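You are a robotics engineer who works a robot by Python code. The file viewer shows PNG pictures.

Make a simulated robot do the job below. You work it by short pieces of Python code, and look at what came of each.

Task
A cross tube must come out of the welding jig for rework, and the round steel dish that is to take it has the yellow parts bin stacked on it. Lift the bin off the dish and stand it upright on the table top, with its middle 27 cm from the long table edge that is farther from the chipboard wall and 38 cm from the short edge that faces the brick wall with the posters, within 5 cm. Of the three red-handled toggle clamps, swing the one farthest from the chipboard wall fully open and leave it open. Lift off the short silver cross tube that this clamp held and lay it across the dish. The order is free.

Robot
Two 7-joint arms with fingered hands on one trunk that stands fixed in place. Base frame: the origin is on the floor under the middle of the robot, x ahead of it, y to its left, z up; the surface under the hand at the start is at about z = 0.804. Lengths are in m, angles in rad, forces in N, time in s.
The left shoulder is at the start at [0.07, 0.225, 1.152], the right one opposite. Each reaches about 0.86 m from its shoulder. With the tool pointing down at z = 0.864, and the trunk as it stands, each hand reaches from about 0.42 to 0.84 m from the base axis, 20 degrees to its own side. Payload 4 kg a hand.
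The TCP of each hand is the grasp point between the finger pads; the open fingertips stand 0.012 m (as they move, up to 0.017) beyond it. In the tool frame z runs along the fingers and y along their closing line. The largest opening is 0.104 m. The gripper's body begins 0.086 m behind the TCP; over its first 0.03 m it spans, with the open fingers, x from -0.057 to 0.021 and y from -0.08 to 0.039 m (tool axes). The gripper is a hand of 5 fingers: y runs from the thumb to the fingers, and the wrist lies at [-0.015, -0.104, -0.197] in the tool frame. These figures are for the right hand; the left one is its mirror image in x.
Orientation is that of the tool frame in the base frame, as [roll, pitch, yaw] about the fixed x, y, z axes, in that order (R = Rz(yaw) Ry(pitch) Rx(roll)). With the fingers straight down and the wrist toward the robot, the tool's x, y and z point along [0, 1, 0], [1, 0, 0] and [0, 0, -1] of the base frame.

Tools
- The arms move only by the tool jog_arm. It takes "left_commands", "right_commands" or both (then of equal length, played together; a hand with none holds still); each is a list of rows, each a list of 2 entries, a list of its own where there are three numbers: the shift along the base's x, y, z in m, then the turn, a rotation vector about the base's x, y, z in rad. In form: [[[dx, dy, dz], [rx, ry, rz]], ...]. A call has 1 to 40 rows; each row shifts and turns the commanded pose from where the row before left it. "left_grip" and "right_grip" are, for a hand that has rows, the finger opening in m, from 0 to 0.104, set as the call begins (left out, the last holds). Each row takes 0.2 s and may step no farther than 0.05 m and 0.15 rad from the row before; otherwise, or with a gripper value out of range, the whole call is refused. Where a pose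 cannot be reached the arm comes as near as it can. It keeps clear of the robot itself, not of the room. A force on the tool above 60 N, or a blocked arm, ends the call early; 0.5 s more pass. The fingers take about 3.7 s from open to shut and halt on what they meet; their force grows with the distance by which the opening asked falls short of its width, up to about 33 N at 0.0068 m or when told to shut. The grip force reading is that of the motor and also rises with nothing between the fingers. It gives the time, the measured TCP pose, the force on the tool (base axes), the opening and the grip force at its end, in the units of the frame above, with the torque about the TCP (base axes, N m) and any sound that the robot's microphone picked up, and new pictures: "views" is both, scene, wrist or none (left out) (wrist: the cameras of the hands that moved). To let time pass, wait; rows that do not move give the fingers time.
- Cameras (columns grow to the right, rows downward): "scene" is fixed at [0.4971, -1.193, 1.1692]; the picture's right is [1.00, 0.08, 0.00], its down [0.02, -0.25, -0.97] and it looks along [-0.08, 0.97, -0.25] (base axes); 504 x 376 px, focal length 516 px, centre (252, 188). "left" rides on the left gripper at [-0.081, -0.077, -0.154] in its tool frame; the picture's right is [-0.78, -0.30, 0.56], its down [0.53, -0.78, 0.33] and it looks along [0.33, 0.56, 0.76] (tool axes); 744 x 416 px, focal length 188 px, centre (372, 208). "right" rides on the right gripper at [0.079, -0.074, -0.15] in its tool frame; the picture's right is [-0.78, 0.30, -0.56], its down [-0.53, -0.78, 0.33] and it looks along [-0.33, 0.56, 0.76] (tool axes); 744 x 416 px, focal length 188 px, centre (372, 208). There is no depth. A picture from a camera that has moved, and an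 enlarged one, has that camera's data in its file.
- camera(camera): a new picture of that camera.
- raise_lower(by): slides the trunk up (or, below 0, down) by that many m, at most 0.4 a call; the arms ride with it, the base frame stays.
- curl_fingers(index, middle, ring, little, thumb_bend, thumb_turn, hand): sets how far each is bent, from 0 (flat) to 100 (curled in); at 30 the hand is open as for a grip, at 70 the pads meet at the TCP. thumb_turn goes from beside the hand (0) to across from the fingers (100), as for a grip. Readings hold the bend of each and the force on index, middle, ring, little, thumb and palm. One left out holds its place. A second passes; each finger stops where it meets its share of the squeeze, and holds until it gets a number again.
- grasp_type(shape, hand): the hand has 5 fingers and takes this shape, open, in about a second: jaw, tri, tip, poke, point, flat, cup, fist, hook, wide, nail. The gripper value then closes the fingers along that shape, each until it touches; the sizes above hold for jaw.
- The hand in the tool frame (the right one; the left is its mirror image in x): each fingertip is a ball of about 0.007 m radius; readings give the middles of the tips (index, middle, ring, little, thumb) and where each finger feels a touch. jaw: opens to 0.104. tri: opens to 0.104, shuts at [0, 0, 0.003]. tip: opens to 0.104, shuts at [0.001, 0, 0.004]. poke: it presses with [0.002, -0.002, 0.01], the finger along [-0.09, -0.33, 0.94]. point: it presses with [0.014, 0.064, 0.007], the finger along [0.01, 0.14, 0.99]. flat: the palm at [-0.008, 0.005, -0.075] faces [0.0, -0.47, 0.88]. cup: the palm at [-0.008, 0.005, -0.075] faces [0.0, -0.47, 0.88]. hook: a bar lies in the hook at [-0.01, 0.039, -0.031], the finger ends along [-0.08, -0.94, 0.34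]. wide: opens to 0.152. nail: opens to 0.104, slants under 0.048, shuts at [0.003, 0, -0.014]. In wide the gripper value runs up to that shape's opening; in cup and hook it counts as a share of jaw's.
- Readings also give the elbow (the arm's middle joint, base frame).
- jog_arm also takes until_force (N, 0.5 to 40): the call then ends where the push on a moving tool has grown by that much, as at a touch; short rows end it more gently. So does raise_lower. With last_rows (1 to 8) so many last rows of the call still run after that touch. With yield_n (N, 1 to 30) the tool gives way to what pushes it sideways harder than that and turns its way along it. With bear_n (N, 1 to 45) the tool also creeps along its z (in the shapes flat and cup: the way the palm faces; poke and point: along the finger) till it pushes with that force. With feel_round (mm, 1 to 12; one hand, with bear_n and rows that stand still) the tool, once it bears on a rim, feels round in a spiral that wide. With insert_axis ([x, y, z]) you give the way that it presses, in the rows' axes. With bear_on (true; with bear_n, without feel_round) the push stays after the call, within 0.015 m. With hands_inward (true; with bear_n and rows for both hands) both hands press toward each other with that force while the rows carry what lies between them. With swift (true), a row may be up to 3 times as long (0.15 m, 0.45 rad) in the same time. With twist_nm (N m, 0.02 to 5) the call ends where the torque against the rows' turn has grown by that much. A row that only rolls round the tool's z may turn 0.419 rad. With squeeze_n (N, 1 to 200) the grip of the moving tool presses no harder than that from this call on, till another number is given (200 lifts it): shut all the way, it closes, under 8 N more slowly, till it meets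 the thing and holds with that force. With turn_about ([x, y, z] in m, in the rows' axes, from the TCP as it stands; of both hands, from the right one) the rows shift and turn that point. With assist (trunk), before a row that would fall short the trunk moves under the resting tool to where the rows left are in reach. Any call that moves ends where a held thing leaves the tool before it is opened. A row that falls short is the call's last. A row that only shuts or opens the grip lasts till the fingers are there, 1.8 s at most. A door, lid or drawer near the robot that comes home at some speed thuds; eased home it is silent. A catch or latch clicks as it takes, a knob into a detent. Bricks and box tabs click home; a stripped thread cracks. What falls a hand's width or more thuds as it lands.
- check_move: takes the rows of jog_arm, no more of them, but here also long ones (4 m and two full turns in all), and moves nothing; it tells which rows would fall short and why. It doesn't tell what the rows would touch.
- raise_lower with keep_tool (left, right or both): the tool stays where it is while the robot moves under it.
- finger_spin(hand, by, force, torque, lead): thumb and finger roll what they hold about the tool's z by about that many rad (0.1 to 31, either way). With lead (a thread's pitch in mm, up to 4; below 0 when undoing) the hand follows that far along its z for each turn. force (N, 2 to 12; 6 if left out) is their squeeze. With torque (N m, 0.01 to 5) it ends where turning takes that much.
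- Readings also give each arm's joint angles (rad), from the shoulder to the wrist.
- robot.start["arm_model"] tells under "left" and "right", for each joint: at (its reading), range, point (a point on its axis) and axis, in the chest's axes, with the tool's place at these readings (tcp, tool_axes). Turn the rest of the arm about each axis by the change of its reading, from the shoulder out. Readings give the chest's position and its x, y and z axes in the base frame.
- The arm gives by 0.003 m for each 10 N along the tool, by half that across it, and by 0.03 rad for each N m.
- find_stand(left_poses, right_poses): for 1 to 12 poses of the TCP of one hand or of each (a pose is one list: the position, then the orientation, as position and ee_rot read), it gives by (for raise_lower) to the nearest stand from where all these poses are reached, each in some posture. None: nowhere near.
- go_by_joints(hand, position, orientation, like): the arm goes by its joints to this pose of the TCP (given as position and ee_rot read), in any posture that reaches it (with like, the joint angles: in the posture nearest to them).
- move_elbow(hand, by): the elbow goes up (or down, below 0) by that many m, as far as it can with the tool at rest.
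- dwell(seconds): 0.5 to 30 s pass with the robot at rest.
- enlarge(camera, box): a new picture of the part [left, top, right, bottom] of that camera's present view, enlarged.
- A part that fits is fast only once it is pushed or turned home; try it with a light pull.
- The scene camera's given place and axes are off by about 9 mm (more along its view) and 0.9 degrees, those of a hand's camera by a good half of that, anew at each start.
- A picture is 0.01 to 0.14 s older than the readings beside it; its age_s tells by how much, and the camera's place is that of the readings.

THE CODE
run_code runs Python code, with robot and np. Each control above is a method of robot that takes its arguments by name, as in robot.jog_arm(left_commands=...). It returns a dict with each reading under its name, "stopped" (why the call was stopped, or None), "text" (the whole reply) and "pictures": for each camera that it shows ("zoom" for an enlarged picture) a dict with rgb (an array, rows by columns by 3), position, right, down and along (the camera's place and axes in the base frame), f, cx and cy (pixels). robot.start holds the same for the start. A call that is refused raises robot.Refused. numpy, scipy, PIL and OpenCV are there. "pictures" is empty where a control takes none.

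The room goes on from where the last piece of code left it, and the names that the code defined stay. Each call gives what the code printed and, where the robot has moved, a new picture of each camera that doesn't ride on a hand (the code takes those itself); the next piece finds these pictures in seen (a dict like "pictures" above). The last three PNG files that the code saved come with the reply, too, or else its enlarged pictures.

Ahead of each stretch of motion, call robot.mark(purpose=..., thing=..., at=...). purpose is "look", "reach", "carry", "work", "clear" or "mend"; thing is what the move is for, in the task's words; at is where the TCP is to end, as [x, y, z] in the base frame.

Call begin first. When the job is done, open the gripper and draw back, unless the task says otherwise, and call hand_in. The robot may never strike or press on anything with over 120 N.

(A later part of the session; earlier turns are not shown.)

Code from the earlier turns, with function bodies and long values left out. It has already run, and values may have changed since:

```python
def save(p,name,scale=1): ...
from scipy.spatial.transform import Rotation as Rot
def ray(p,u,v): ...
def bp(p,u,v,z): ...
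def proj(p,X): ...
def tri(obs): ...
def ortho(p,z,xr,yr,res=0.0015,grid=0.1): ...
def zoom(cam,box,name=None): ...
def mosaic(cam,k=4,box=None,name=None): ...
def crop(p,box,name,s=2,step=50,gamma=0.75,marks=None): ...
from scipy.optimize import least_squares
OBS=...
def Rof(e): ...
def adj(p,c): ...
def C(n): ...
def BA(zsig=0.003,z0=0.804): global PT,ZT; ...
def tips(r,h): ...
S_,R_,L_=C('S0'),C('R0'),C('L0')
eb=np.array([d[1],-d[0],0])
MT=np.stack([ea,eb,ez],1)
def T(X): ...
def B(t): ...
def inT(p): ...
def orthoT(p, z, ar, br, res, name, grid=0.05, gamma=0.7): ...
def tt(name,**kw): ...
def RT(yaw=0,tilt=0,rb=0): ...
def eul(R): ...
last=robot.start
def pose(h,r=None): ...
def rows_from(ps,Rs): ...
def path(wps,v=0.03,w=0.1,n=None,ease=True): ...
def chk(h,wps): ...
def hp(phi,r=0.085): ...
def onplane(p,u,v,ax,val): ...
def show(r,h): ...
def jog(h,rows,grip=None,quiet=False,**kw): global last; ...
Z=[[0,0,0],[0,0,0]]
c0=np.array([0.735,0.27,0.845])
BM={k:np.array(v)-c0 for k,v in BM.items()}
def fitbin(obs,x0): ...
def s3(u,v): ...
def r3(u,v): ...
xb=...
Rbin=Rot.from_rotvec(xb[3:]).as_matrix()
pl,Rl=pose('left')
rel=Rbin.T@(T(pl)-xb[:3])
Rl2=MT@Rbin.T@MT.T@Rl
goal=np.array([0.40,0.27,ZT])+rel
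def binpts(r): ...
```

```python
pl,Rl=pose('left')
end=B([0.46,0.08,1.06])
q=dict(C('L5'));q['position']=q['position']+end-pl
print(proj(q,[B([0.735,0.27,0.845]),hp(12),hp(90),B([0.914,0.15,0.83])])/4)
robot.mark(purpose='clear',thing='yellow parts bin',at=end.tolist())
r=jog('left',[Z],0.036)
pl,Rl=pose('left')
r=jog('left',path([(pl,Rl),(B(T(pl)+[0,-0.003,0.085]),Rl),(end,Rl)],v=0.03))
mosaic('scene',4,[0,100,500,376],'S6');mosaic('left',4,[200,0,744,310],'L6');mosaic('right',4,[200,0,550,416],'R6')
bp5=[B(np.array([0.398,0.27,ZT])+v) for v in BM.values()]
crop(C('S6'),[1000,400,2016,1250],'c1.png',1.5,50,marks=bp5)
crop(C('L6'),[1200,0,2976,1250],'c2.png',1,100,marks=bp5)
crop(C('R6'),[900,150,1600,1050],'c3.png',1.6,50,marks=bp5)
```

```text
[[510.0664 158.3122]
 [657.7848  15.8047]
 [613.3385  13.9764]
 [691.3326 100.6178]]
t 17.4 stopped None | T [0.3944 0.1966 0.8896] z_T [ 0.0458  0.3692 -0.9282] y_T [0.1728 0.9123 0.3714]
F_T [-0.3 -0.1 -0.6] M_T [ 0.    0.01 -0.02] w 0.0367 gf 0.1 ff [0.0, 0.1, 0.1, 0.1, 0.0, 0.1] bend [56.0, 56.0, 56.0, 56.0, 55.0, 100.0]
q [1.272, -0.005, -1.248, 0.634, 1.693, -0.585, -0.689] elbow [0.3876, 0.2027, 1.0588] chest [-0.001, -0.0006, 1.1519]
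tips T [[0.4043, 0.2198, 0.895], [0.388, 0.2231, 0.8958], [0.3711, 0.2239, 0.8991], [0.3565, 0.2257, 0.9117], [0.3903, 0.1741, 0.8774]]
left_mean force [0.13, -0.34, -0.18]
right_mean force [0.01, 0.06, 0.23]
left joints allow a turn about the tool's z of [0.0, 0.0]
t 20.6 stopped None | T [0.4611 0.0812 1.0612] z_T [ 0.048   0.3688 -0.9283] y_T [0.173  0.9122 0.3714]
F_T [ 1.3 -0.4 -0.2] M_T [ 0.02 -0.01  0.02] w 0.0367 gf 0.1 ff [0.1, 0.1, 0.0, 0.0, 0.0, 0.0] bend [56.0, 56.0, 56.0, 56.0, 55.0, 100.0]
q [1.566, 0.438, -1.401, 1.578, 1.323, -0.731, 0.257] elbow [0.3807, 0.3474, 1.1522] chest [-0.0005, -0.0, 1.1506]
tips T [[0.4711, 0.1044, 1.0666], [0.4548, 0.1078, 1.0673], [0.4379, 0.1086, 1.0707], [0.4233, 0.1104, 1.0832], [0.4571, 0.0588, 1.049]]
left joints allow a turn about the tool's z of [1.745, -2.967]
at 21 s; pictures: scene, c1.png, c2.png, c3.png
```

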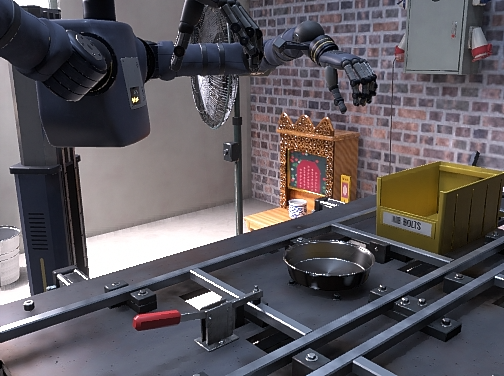

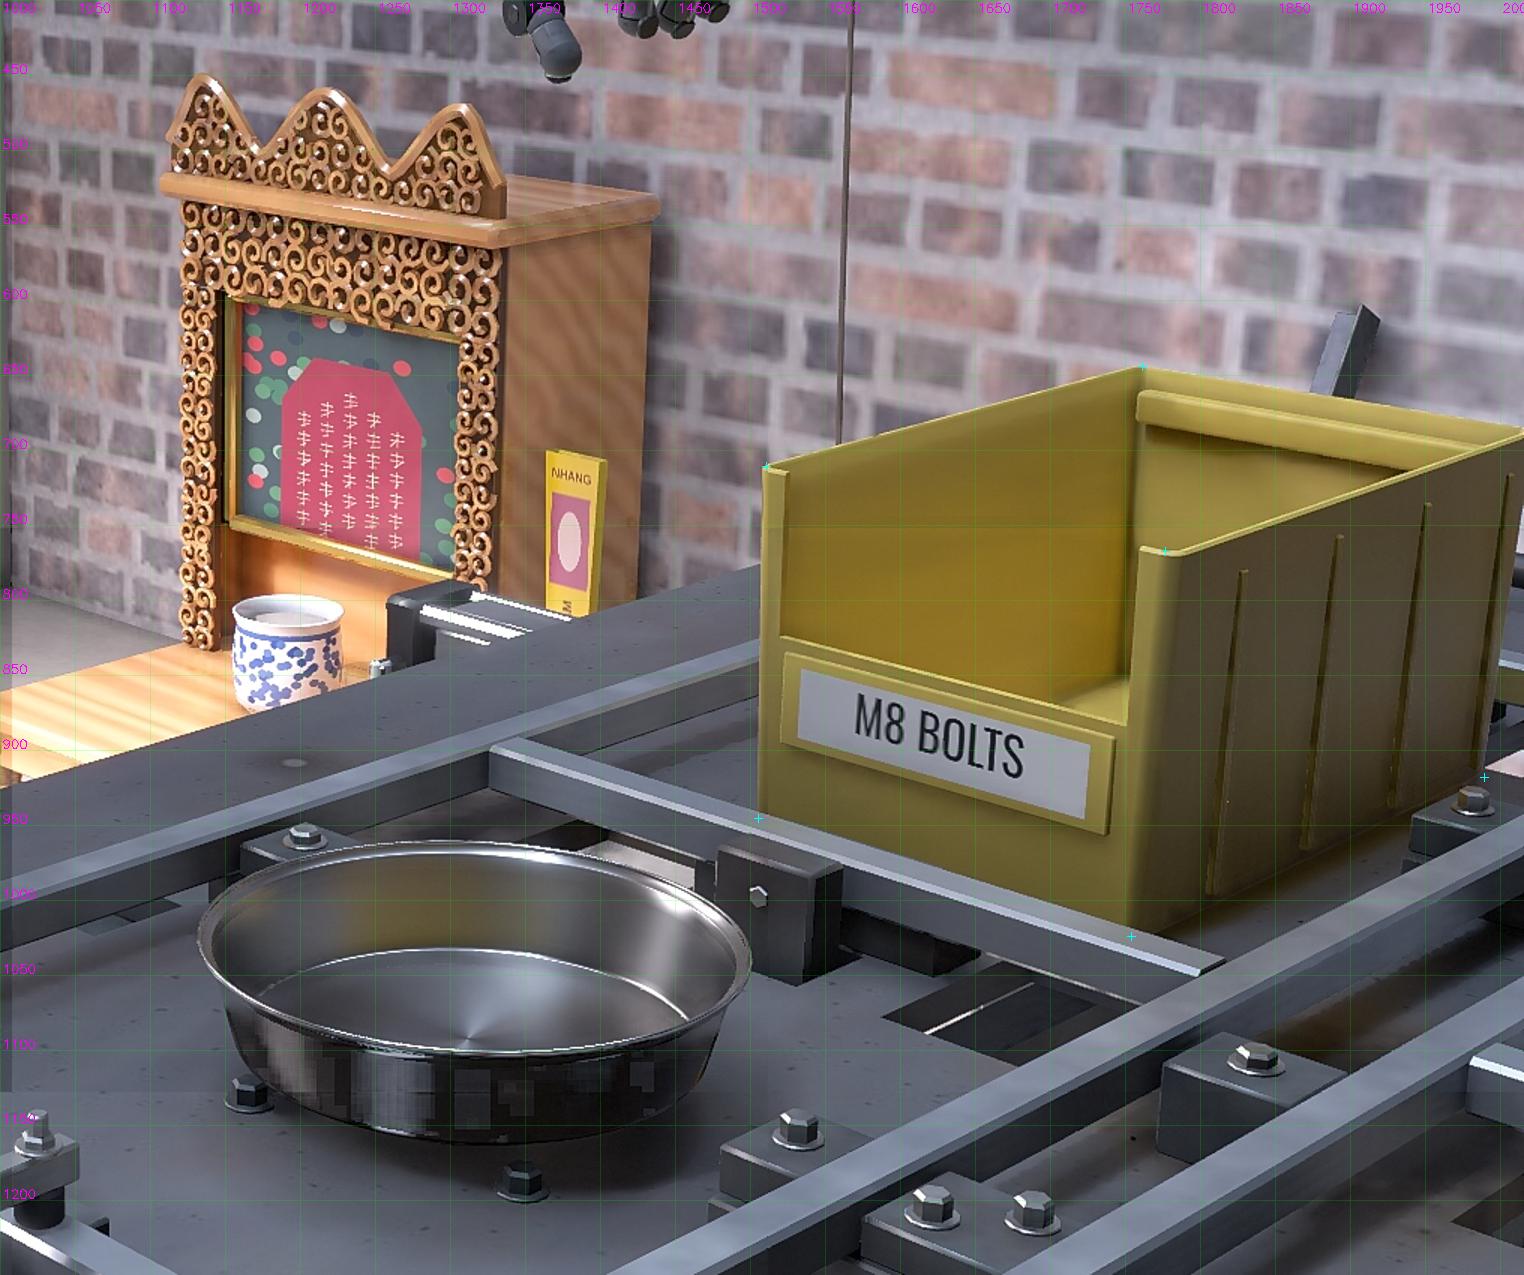

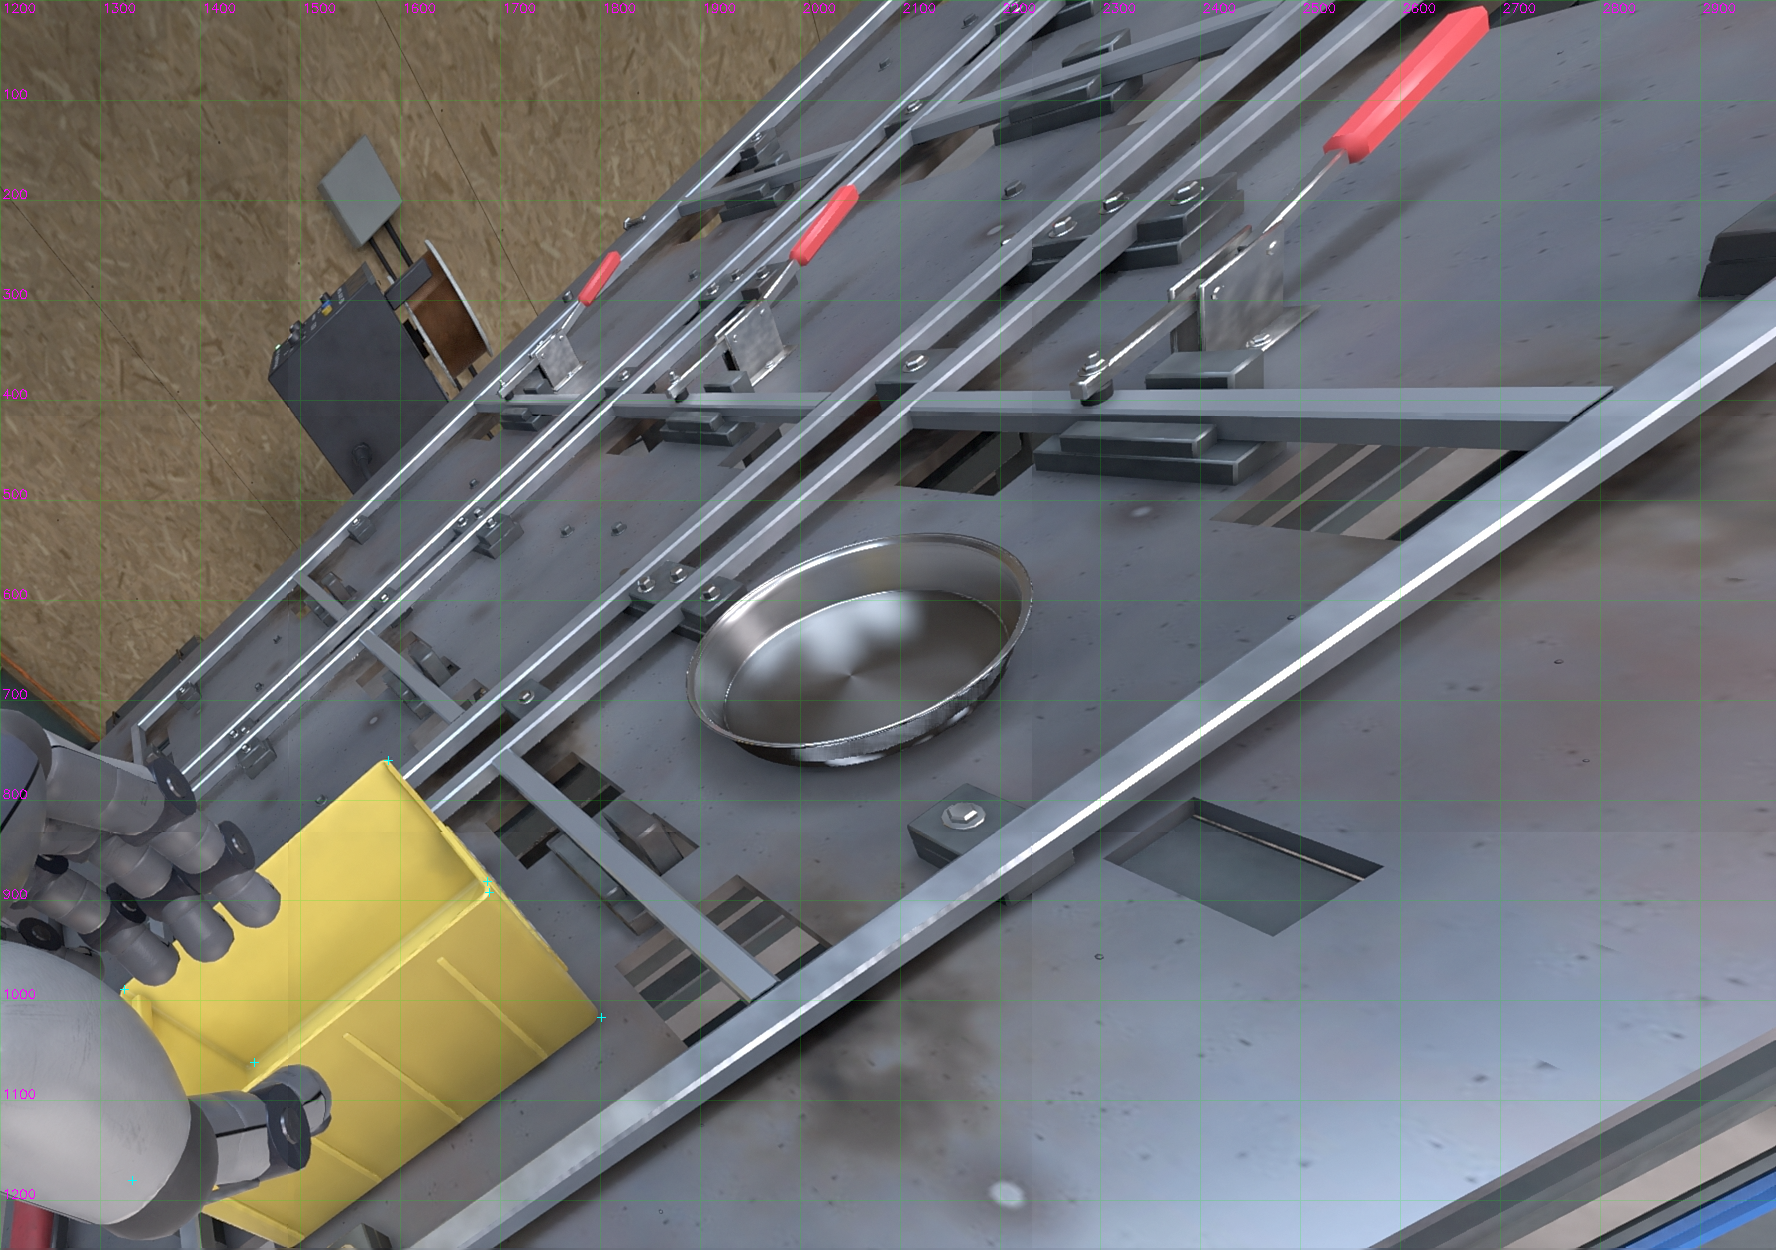

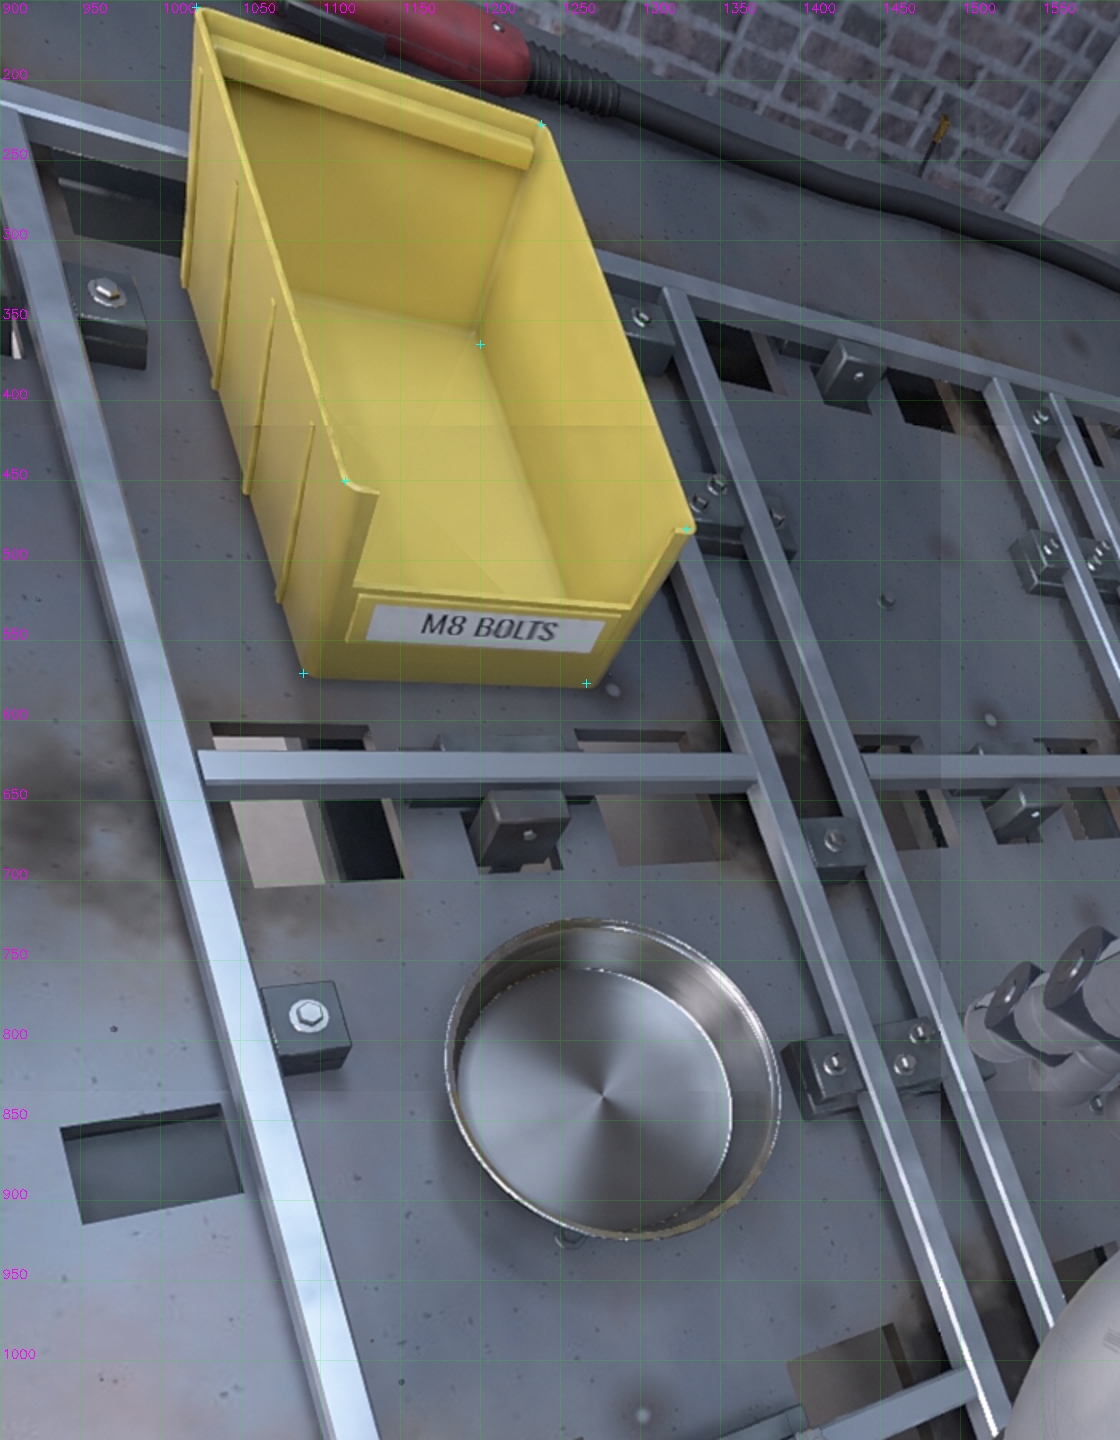

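```python
OBS['clb'].update(L1=(2048.8,686.7),L6=(2291,358))
OBS['te1'].update(L1=(2559.7,1079),L6=(2812,387)); OBS['te2'].update(L1=(2490.5,1105),L6=(2778,414))
OBS['t_h3'].update(L1=(2636,1016.7))
OBS['t_s6']=dict(L1=(2060.5,911),R0=(1301.8,1034.7),L6=(2342,512))
OBS['bH']=dict(L1=(2312,381.7),R0=(1571,1230.6),L6=(2388,189))
OBS['t_s4'].update(L6=(2207,1194));OBS['bD'].update(L6=(2163,812),S6=(1203,953));OBS['t_h1'].update(L6=(2475,936));OBS['t_h2'].update(L6=(2584,867))
OBS['dishc']=dict(L6=(2050,677),R6=(900+602/1.6,150+1097/1.6),S6=(1000+470/1.5,400+1040/1.5))
OBS['t_h4']=dict(L1=(1488+1066/1.2,1018/1.2),R0=(850+764/1.7,700+794/1.7))
BA(0.002,0.8037)
def l1(u,v): return (1488+u/1.2,v/1.2)
def s0(u,v): return (500+u/2.4,1040+v/2.4)
tt('piv near',L1=(2321,577),L6=(2471,246));tt('armpiv near',L1=(2230.5,629),L6=(2417,293))
tt('far plate top +a',L1=l1(984,637),S0=s0(779,496));tt('far plate top -a',L1=l1(827,731),S0=s0(1025,401))
tt('near plate top -a',L1=l1(863,745),S0=s0(968,368));tt('near plate top +a',L1=l1(1026,648),S0=s0(724,464))
tt('handle start',S0=(718,1270),R0=(1482,1247),L1=l1(1157,538),L6=(2540,154))
tt('handle end',S0=(538,1292),R0=(1525,1345),L1=l1(1473,318),L6=(2676,16))
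tt('stop block top corner',L1=l1(765,1033),L6=(2398,440),R0=(850+784/1.7,700+619/1.7))
tt('push block top corner',L1=l1(856,928),L6=(2430,374),R0=(850+855/1.7,700+695/1.7))
for k in ['clb','te1','te2','dishc','t_h3','t_h4','t_s4','fc']: print(k,T(PT[k]))
dc=T(PT['dishc'])
ring=lambda r,z:[B([dc[0]+r*np.cos(t),dc[1]+r*np.sin(t),z]) for t in np.linspace(0,6.283,16)]
crop(C('S6'),[1080,900,1560,1200],'c1.png',2.5,50,marks=ring(0.076,0.845))
```

```text
fc [0.8097 0.0629 0.8328] [-0.4 -0.2  0.5 -0.3  0.1  0. ]
bA [ 0.7246 -0.0001  0.8338] [-0.2 -0.   0.1 -0.2]
bB [ 0.7567 -0.0341  0.8313] [-0.  0.  0. -0.]
t_s1 [ 0.7343 -0.1761  0.8036] [-0.5  0.2  0.   0.4  0.5  0.9]
t_s2 [ 0.891  -0.174   0.8033] [ 0.1  0.3 -0.2  0. ]
t_s3 [ 0.9247 -0.2096  0.8033] [ 0.1  0.5 -0.3  0. ]
t_s4 [ 0.5063 -0.1339  0.8033] [ 0.2 -0.8  0.1 -0.5  0.6  0.1]
t_s5 [ 0.9543 -0.4955  0.8034] [-0.   0.9 -0.4 -0.1]
bT1 [ 0.7342 -0.1545  0.8081] [ 0.1  0.1 -0.5 -0.8 -0.7  0.3]
bT2 [ 0.7656 -0.2532  0.8105] [ 0.1  0.5 -0.3 -0.1 -0.  -0.1]
bC [ 0.8749 -0.2387  0.8372] [ 0.5  0.3  0.   0.7  0.2 -0.3]
ts1 [1.0422 0.0612 0.8332] [-0.1  0.   0.  -0.1]
ts2 [ 1.1176 -0.0229  0.8382] [ 0.4 -0.2  0.1  0.4]
bD [ 0.5087 -0.2813  0.8327] [-1.  -0.7  0.4 -0.3 -0.  -0.1  0.2  0.4]
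t_h1 [ 0.4341 -0.237   0.8032] [-0.4 -0.2  0.2  0.7 -0.7 -0.1]
t_h2 [ 0.4077 -0.2636  0.8032] [ 0.1 -0.1 -0.6  0.3  0.2 -1.2]
bE [ 0.7525 -0.4336  0.8347] [ 0.4 -0.2  0.3  0.5]
clb [ 0.4462 -0.5437  0.8597] [-0.1  0.7  4.  -1.3 -0.9  2.4  1.6 -2.1]
bF [ 0.2757 -0.5148  0.8328] [ 0.6  0.  -0.   0.7]
bG [ 0.2282 -0.4965  0.836 ] [1.  0.1 0.1 1.1]
te1 [ 0.3319 -0.4395  0.8324] [ 1.3  0.3 -0.8 -0.3 -0.5 -1.2  1.8  0.5]
te2 [ 0.3411 -0.4293  0.8329] [-3.5 -1.6 -1.1 -0.9  1.2 -0.7 -2.2  1.7]
t_h3 [ 0.3178 -0.4723  0.8032] [ 0.1 -0.3  0.1 -0.2  0.1 -0.1]
cap [0.8726 0.2442 0.8157] [-0.3  0.2 -0.2 -0.4]
t_d [ 0.2057 -0.6566  0.8033] [-0.3 -0.1 -0.  -0.4]
t_s6 [ 0.4391 -0.4816  0.8033] [ 0.4  0.2  0.2 -0.2 -0.3 -0. ]
bH [ 0.3948 -0.7198  0.8361] [ 0.4  1.3  1.3 -0.2 -0.2 -0.9]
dishc [ 0.5542 -0.397   0.8151] [ 0.6 -0.3  0.  -1.1  0.1  0.3]
t_h4 [ 0.3636 -0.5181  0.8033] [ 0.2  0.2  0.5 -0.3]
kn [-1.4487 -0.5204]
kn [-0.0884 -1.0158]
kn [-2.5392  7.3715]
kn [-1.9324  4.0756]
kn [-2.9269  9.4544]
kn [ 1.4961 -0.7855]
kn [-1.5008  2.7159]
kn [-2.4725 -2.3208]
kn [-1.5241  3.3459]
kn [-3.6768 -1.6404]
S [ 0.0042 -0.004  -0.0057 -0.0093 -0.0111  0.0087]
R [-0.0002  0.0008 -0.0172  0.0092  0.0005  0.0056]
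L [ 0.0055 -0.0031  0.0032  0.0068  0.0101  0.0042]
zt 0.8033201723321314
piv near T [0.9964 0.2914 0.8488] B [ 0.3827 -0.5958  0.8488] [0.0004 0.0004]
armpiv near T [0.9698 0.2923 0.8468] B [ 0.4021 -0.5776  0.8468] [0. 0.]
far plate top +a T [1.0046 0.3062 0.8547] B [ 0.3873 -0.6121  0.8547] [0.0006 0.0006]
far plate top -a T [0.9631 0.3061 0.8543] B [ 0.4165 -0.5826  0.8543] [0.0004 0.0004]
near plate top -a T [0.9638 0.2941 0.8549] B [ 0.4076 -0.5747  0.8549] [0.0004 0.0004]
near plate top +a T [1.0054 0.2948 0.8551] B [ 0.3787 -0.6046  0.8551] [0.0005 0.0005]
handle start T [1.0415 0.3012 0.8583] B [ 0.3577 -0.6347  0.8583] [0.0012 0.0007 0.0007 0.0006]
handle end T [1.0999 0.2992 0.8719] B [ 0.3151 -0.6746  0.8719] [0.0008 0.0005 0.0006 0.0007]
stop block top corner T [0.8957 0.2417 0.8292] B [ 0.4186 -0.4894  0.8292] [0.0011 0.0008 0.0014]
push block top corner T [0.9317 0.2572 0.833 ] B [ 0.4041 -0.5259  0.833 ] [0.0005 0.0011 0.0006]
clb [0.9146 0.2996 0.8597]
te1 [0.9216 0.145  0.8324]
te2 [0.9079 0.1444 0.8329]
dishc [0.7345 0.2724 0.8151]
t_h3 [0.9548 0.1583 0.8032]
t_h4 [0.9549 0.223  0.8033]
t_s4 [0.5821 0.0527 0.8033]
fc [0.2284 0.1283 0.8328]
at 21 s; pictures: c1.png
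```

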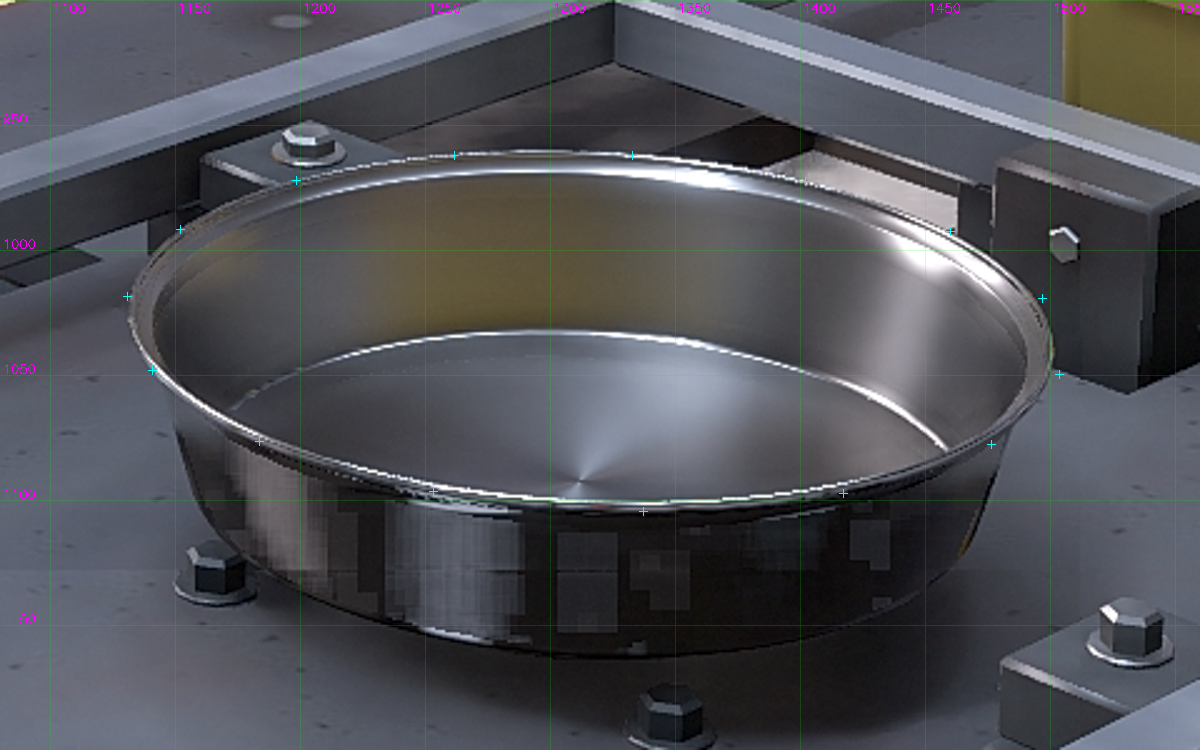

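```python
piv=np.array([0.997,0.300,0.8465])
Rh=RT(0,0,-14)
g=hp(14,0.084)-0.003*Rh[:,2]
pre=g-0.04*Rh[:,2]
wp=[pose('right'),(g-0.10*Rh[:,2],Rh),(pre,Rh)]
chk('right',wp+[(g,Rh)]+[(hp(f,0.084),RT(0,0,min(f-28,65))) for f in [30,50,70,85,104]])
robot.mark(purpose='reach',thing='red handle of the toggle clamp farthest from the chipboard wall',at=g.tolist())
rows=path(wp,v=0.035,w=0.1);print(len(rows))
r=jog('right',rows,0.045)
mosaic('scene',4,[0,100,370,376],'S7');mosaic('right',4,[0,110,550,416],'R7')
hm=[hp(14,x) for x in [0,0.046,0.084,0.106]]
crop(C('S7'),[100,600,1300,1500],'c1.png',1.3,100,marks=hm+list(tips(last,'right')))
crop(C('R7'),[700,500,2000,1500],'c2.png',1.2,100,marks=hm+list(tips(last,'right'))+[PT['clb'],PT['te1'],PT['t_h3'],PT['t_h4'],PT['t_s6']])
```

```text
every row is in reach
right fingertips at the last pose, as now bent (base frame): [[0.443, -0.629, 0.922], [0.438, -0.635, 0.937], [0.435, -0.638, 0.954], [0.442, -0.629, 0.976], [0.359, -0.547, 0.928]]
13
t 23.7 stopped None | T [1.0885 0.2985 0.9091] z_T [-0.2397 -0.0035 -0.9709] y_T [ 0.0033  1.     -0.0045]
F_T [ 0.1 -0.4  0.1] M_T [-0.01  0.03  0.01] w 0.0448 gf 0.0 ff [0.0, 0.1, 0.0, 0.0, 0.1, 0.1] bend [53.0, 52.0, 53.0, 53.0, 53.0, 100.0]
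q [0.869, 2.091, -1.433, 1.768, 1.655, -0.372, 0.644] elbow [-0.0413, -0.5224, 1.2523] chest [-0.0, 0.0007, 1.1521]
tips T [[1.0819, 0.3265, 0.907], [1.0989, 0.3288, 0.9026], [1.1157, 0.3291, 0.903], [1.1324, 0.3304, 0.9108], [1.0877, 0.2688, 0.906]]
right joints allow a turn about the tool's z of [0.0, 0.0]
at 24 s; pictures: scene, c1.png, c2.png
```

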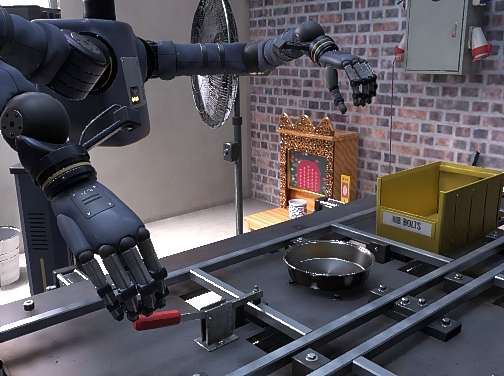

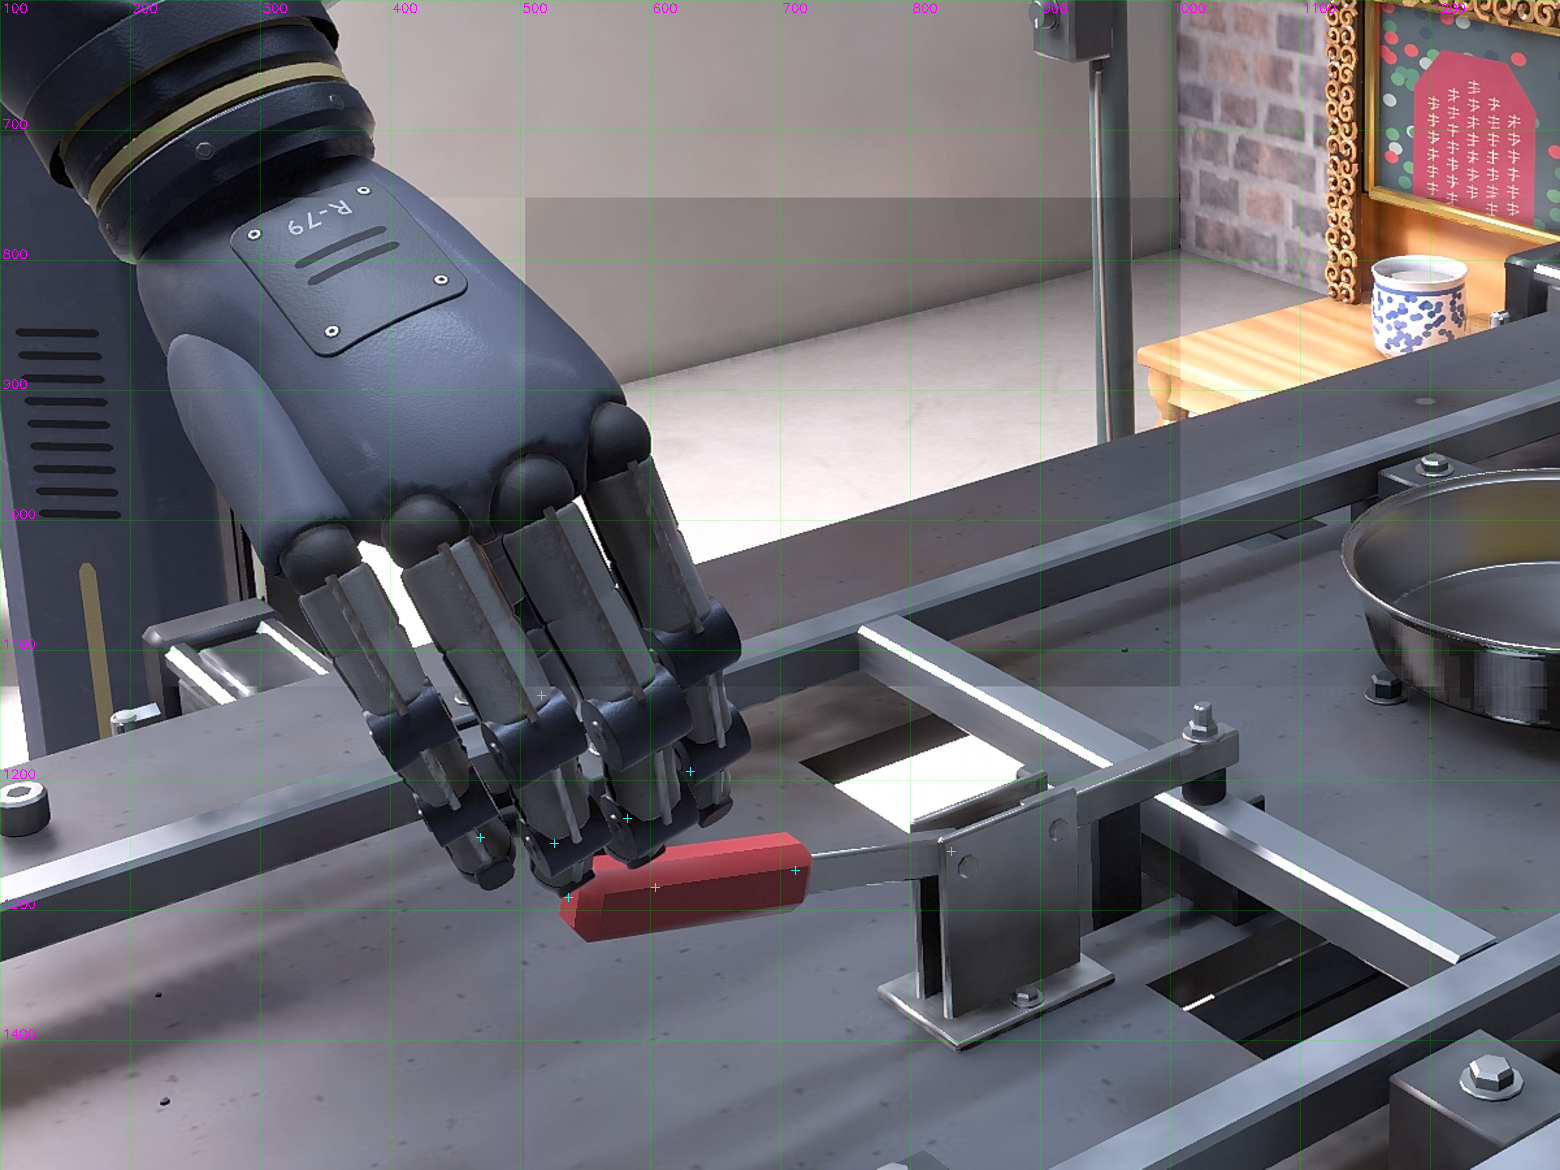

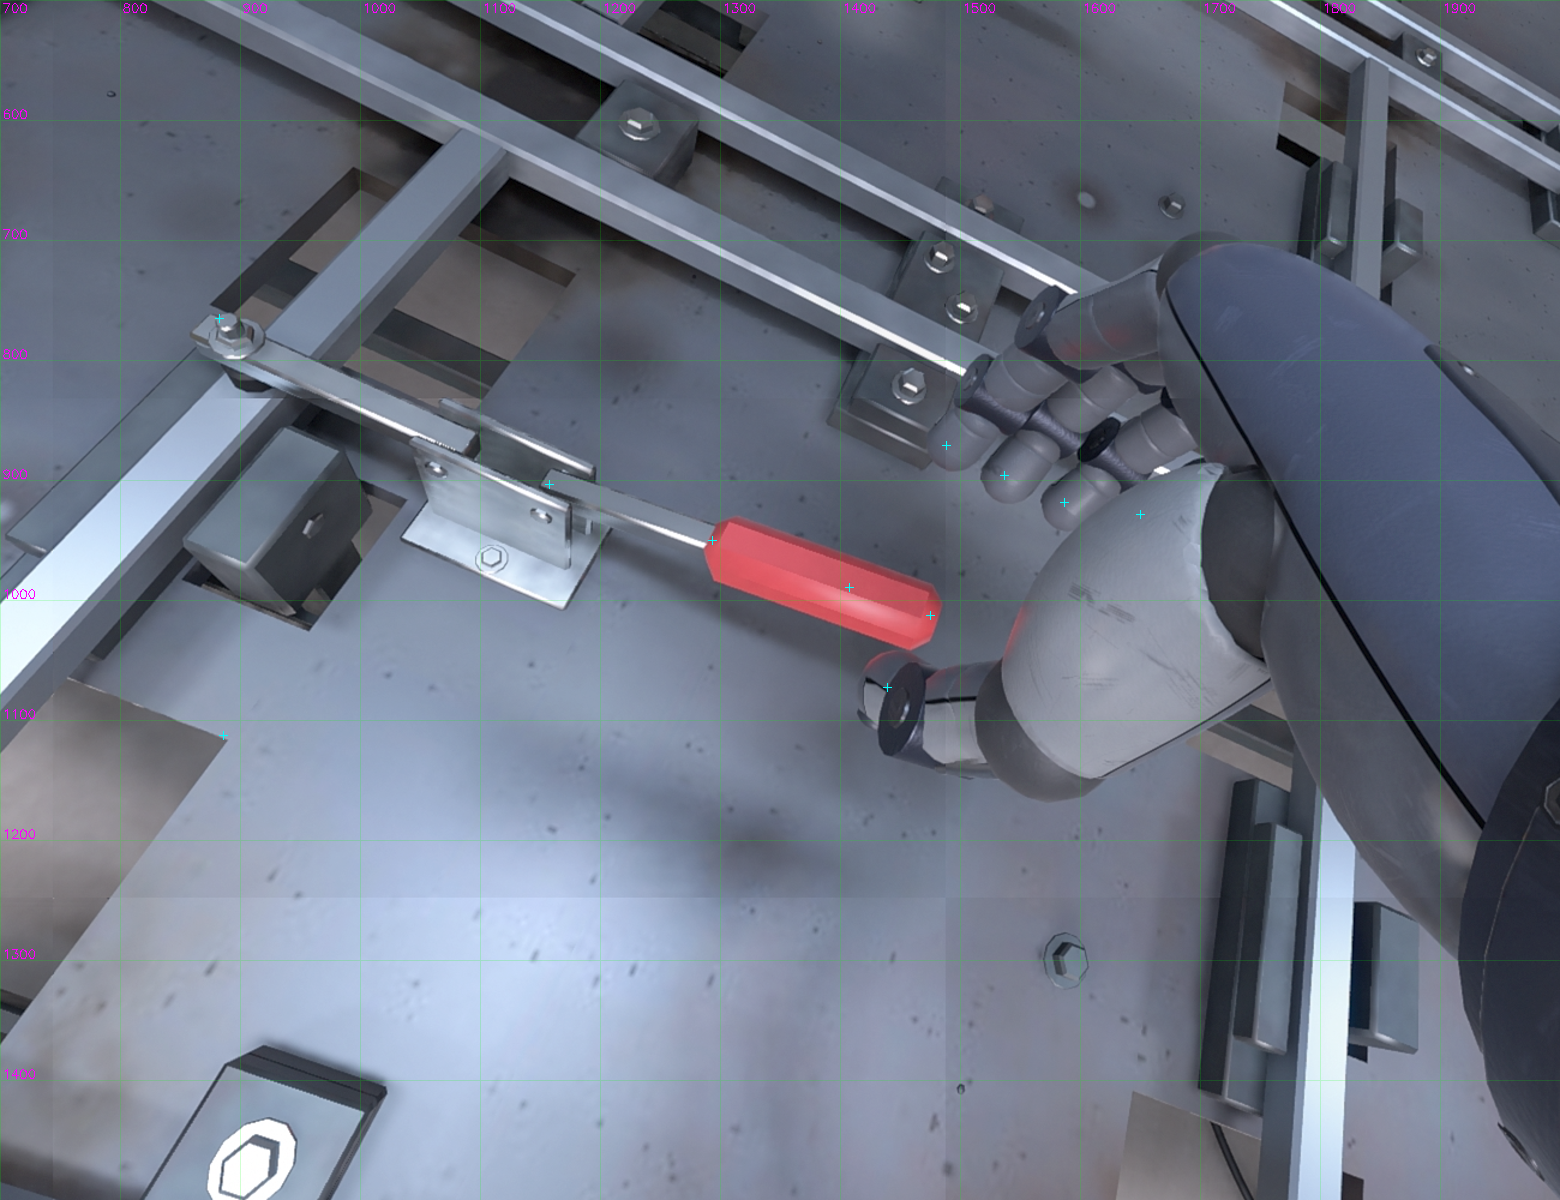

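```python
dv=0.0415*Rh[:,2]
r=jog('right',[[(dv*k).tolist(),[0,0,0]] for k in [0.2,0.35,0.3,0.15]],0.034)
r=jog('right',[Z],0.0,squeeze_n=25)
mosaic('scene',4,[0,190,370,376],'S8');mosaic('right',4,[200,110,550,310],'R8')
crop(C('S8'),[100,750,1300,1500],'c1.png',1.3,100,marks=hm+list(tips(last,'right')))
crop(C('R8'),[800,550,2000,1250],'c2.png',1.3,100,marks=hm+list(tips(last,'right')))
```

```text
t 24.9 stopped None | T [1.0809 0.2988 0.8693] z_T [-0.2397 -0.0035 -0.9709] y_T [ 0.0033  1.     -0.0045]
F_T [-0.5 -0.1  0.4] M_T [-0.02 -0.01  0.02] w 0.034 gf 0.0 ff [0.1, 0.1, 0.0, 0.0, 0.1, 0.0] bend [58.0, 57.0, 57.0, 57.0, 57.0, 100.0]
q [0.815, 2.016, -1.484, 1.752, 1.466, -0.271, 0.84] elbow [-0.0174, -0.5335, 1.2388] chest [-0.0, 0.0006, 1.1521]
tips T [[1.0746, 0.323, 0.8676], [1.0902, 0.3228, 0.8621], [1.107, 0.3243, 0.8624], [1.1251, 0.326, 0.8708], [1.0804, 0.2735, 0.8668]]
right joints allow a turn about the tool's z of [0.0, 0.0]
t 26.9 stopped None | T [1.0816 0.2988 0.8689] z_T [-0.2397 -0.0035 -0.9709] y_T [ 0.0033  1.     -0.0045]
F_T [ 1.6 -0.1  0.9] M_T [ 0.02 -0.02 -0.02] w 0.0086 gf 17.4 ff [9.4, 6.5, 2.2, 0.0, 16.1, 0.0] bend [68.0, 67.0, 71.0, 71.0, 64.0, 100.0]
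q [0.815, 2.018, -1.485, 1.752, 1.464, -0.271, 0.84] elbow [-0.0174, -0.5335, 1.2388] chest [-0.0, 0.0003, 1.1521]
tips T [[1.074, 0.3083, 0.8675], [1.0904, 0.3086, 0.8618], [1.1082, 0.3026, 0.8627], [1.1257, 0.305, 0.8697], [1.0798, 0.2845, 0.8669]]
left_mean force [-0.08, 0.12, 0.02]
right_mean force [0.07, -0.59, 0.29]
right_touch [[0.0067, 0.0061, 0.0046], [-0.0099, 0.0064, 0.004], [-0.0224, 0.0042, -0.0016], None, [0.001, -0.0087, 0.0016]]
right joints allow a turn about the tool's z of [0.0, 0.0]
at 27 s; pictures: scene, c1.png, c2.png
```

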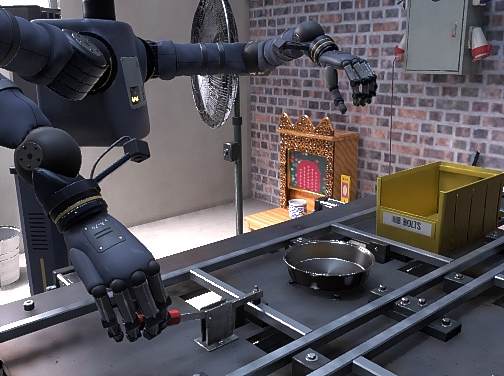

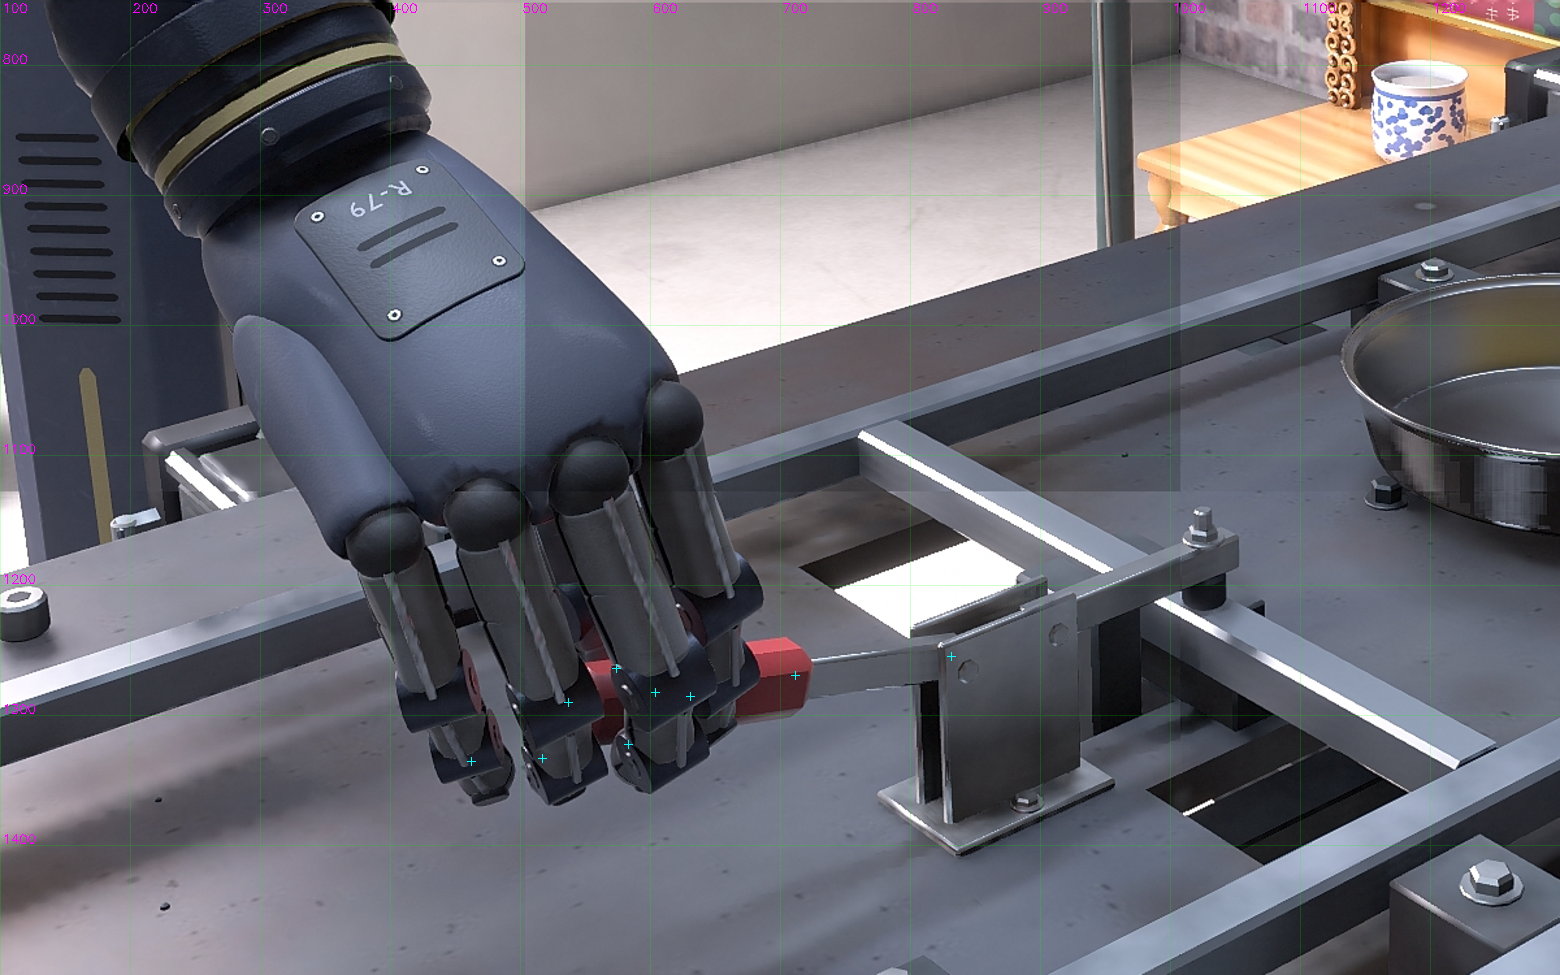

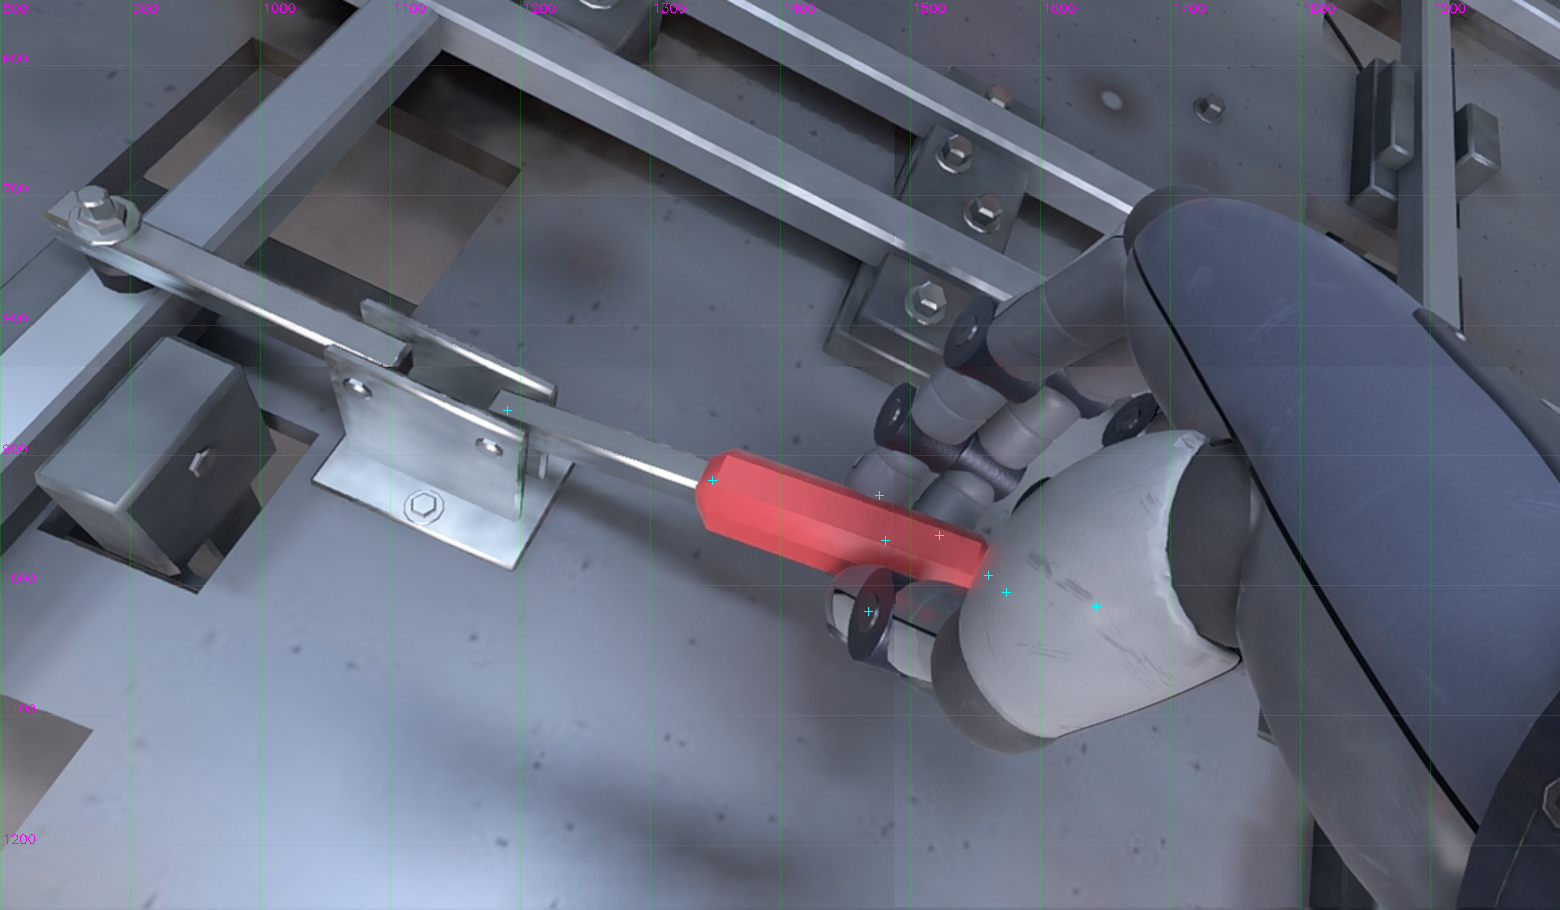

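```python
def arc(degs,ratio=1.0):
    p,R=pose('right'); c=B(piv); ps=[p];Rs=[R];s=0
    for dg in degs:
        s+=np.radians(dg)
        ps.append(c+Rot.from_rotvec(-eb*s).apply(p-c)); Rs.append(Rot.from_rotvec(-eb*s*ratio).as_matrix()@R)
    return rows_from(ps,Rs)
def clampstate(r):
    v=T(pose('right',r)[0])-piv; f=np.array(r['right_wrist_force'])@MT; ph=np.arctan2(v[2],v[0])
    print('phi',np.degrees(ph),'r',np.hypot(v[0],v[2]),'F radial',f[0]*np.cos(ph)+f[2]*np.sin(ph),'F tang',-f[0]*np.sin(ph)+f[2]*np.cos(ph))
robot.mark(purpose='work',thing='toggle clamp farthest from the chipboard wall',at=hp(85,0.087).tolist())
r=jog('right',arc([1.5,2.5]+[3]*12),0.0,until_force=25,squeeze_n=200);clampstate(r)
def lookclamp(n):
    mosaic('scene',4,[130,100,370,376],'S'+n);mosaic('right',4,[0,110,550,310],'R'+n)
    crop(C('S'+n),[400,500,1500,1450],'c1.png',1.2,100,marks=[B(piv)]+list(tips(last,'right')))
    crop(C('R'+n),[500,420,2000,1250],'c2.png',1.1,100,marks=[B(piv)]+list(tips(last,'right')))
lookclamp('9')
```

```text
t 30.2 stopped None | T [1.0461 0.2998 0.9186] z_T [ 0.4359 -0.0008 -0.9   ] y_T [0.0104 0.9999 0.0041]
F_T [ 2.1 -0.  -0.5] M_T [ 0.02 -0.04  0.02] w 0.0044 gf 30.2 ff [17.4, 13.9, 1.3, 0.0, 31.6, 0.0] bend [68.0, 67.0, 72.0, 71.0, 65.0, 100.0]
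q [0.691, 1.801, -1.002, 1.96, 0.813, -1.295, 1.105] elbow [0.0371, -0.5502, 1.2027] chest [-0.0001, 0.0006, 1.1525]
tips T [[1.0411, 0.309, 0.9115], [1.0548, 0.31, 0.9183], [1.0699, 0.2997, 0.9311], [1.0797, 0.3037, 0.9482], [1.0462, 0.2859, 0.9155]]
right_touch [[0.0071, 0.0053, 0.0043], [-0.007, 0.0059, 0.004], [-0.021, -0.0004, -0.0012], None, [0.0006, -0.0099, 0.0031]]
right joints allow a turn about the tool's z of [0.873, -2.443]
phi 55.76957609547893 r 0.08720557609704296 F radial 0.7798987789121655 F tang -2.0351298219330287
at 30 s; pictures: scene, c1.png, c2.png
```

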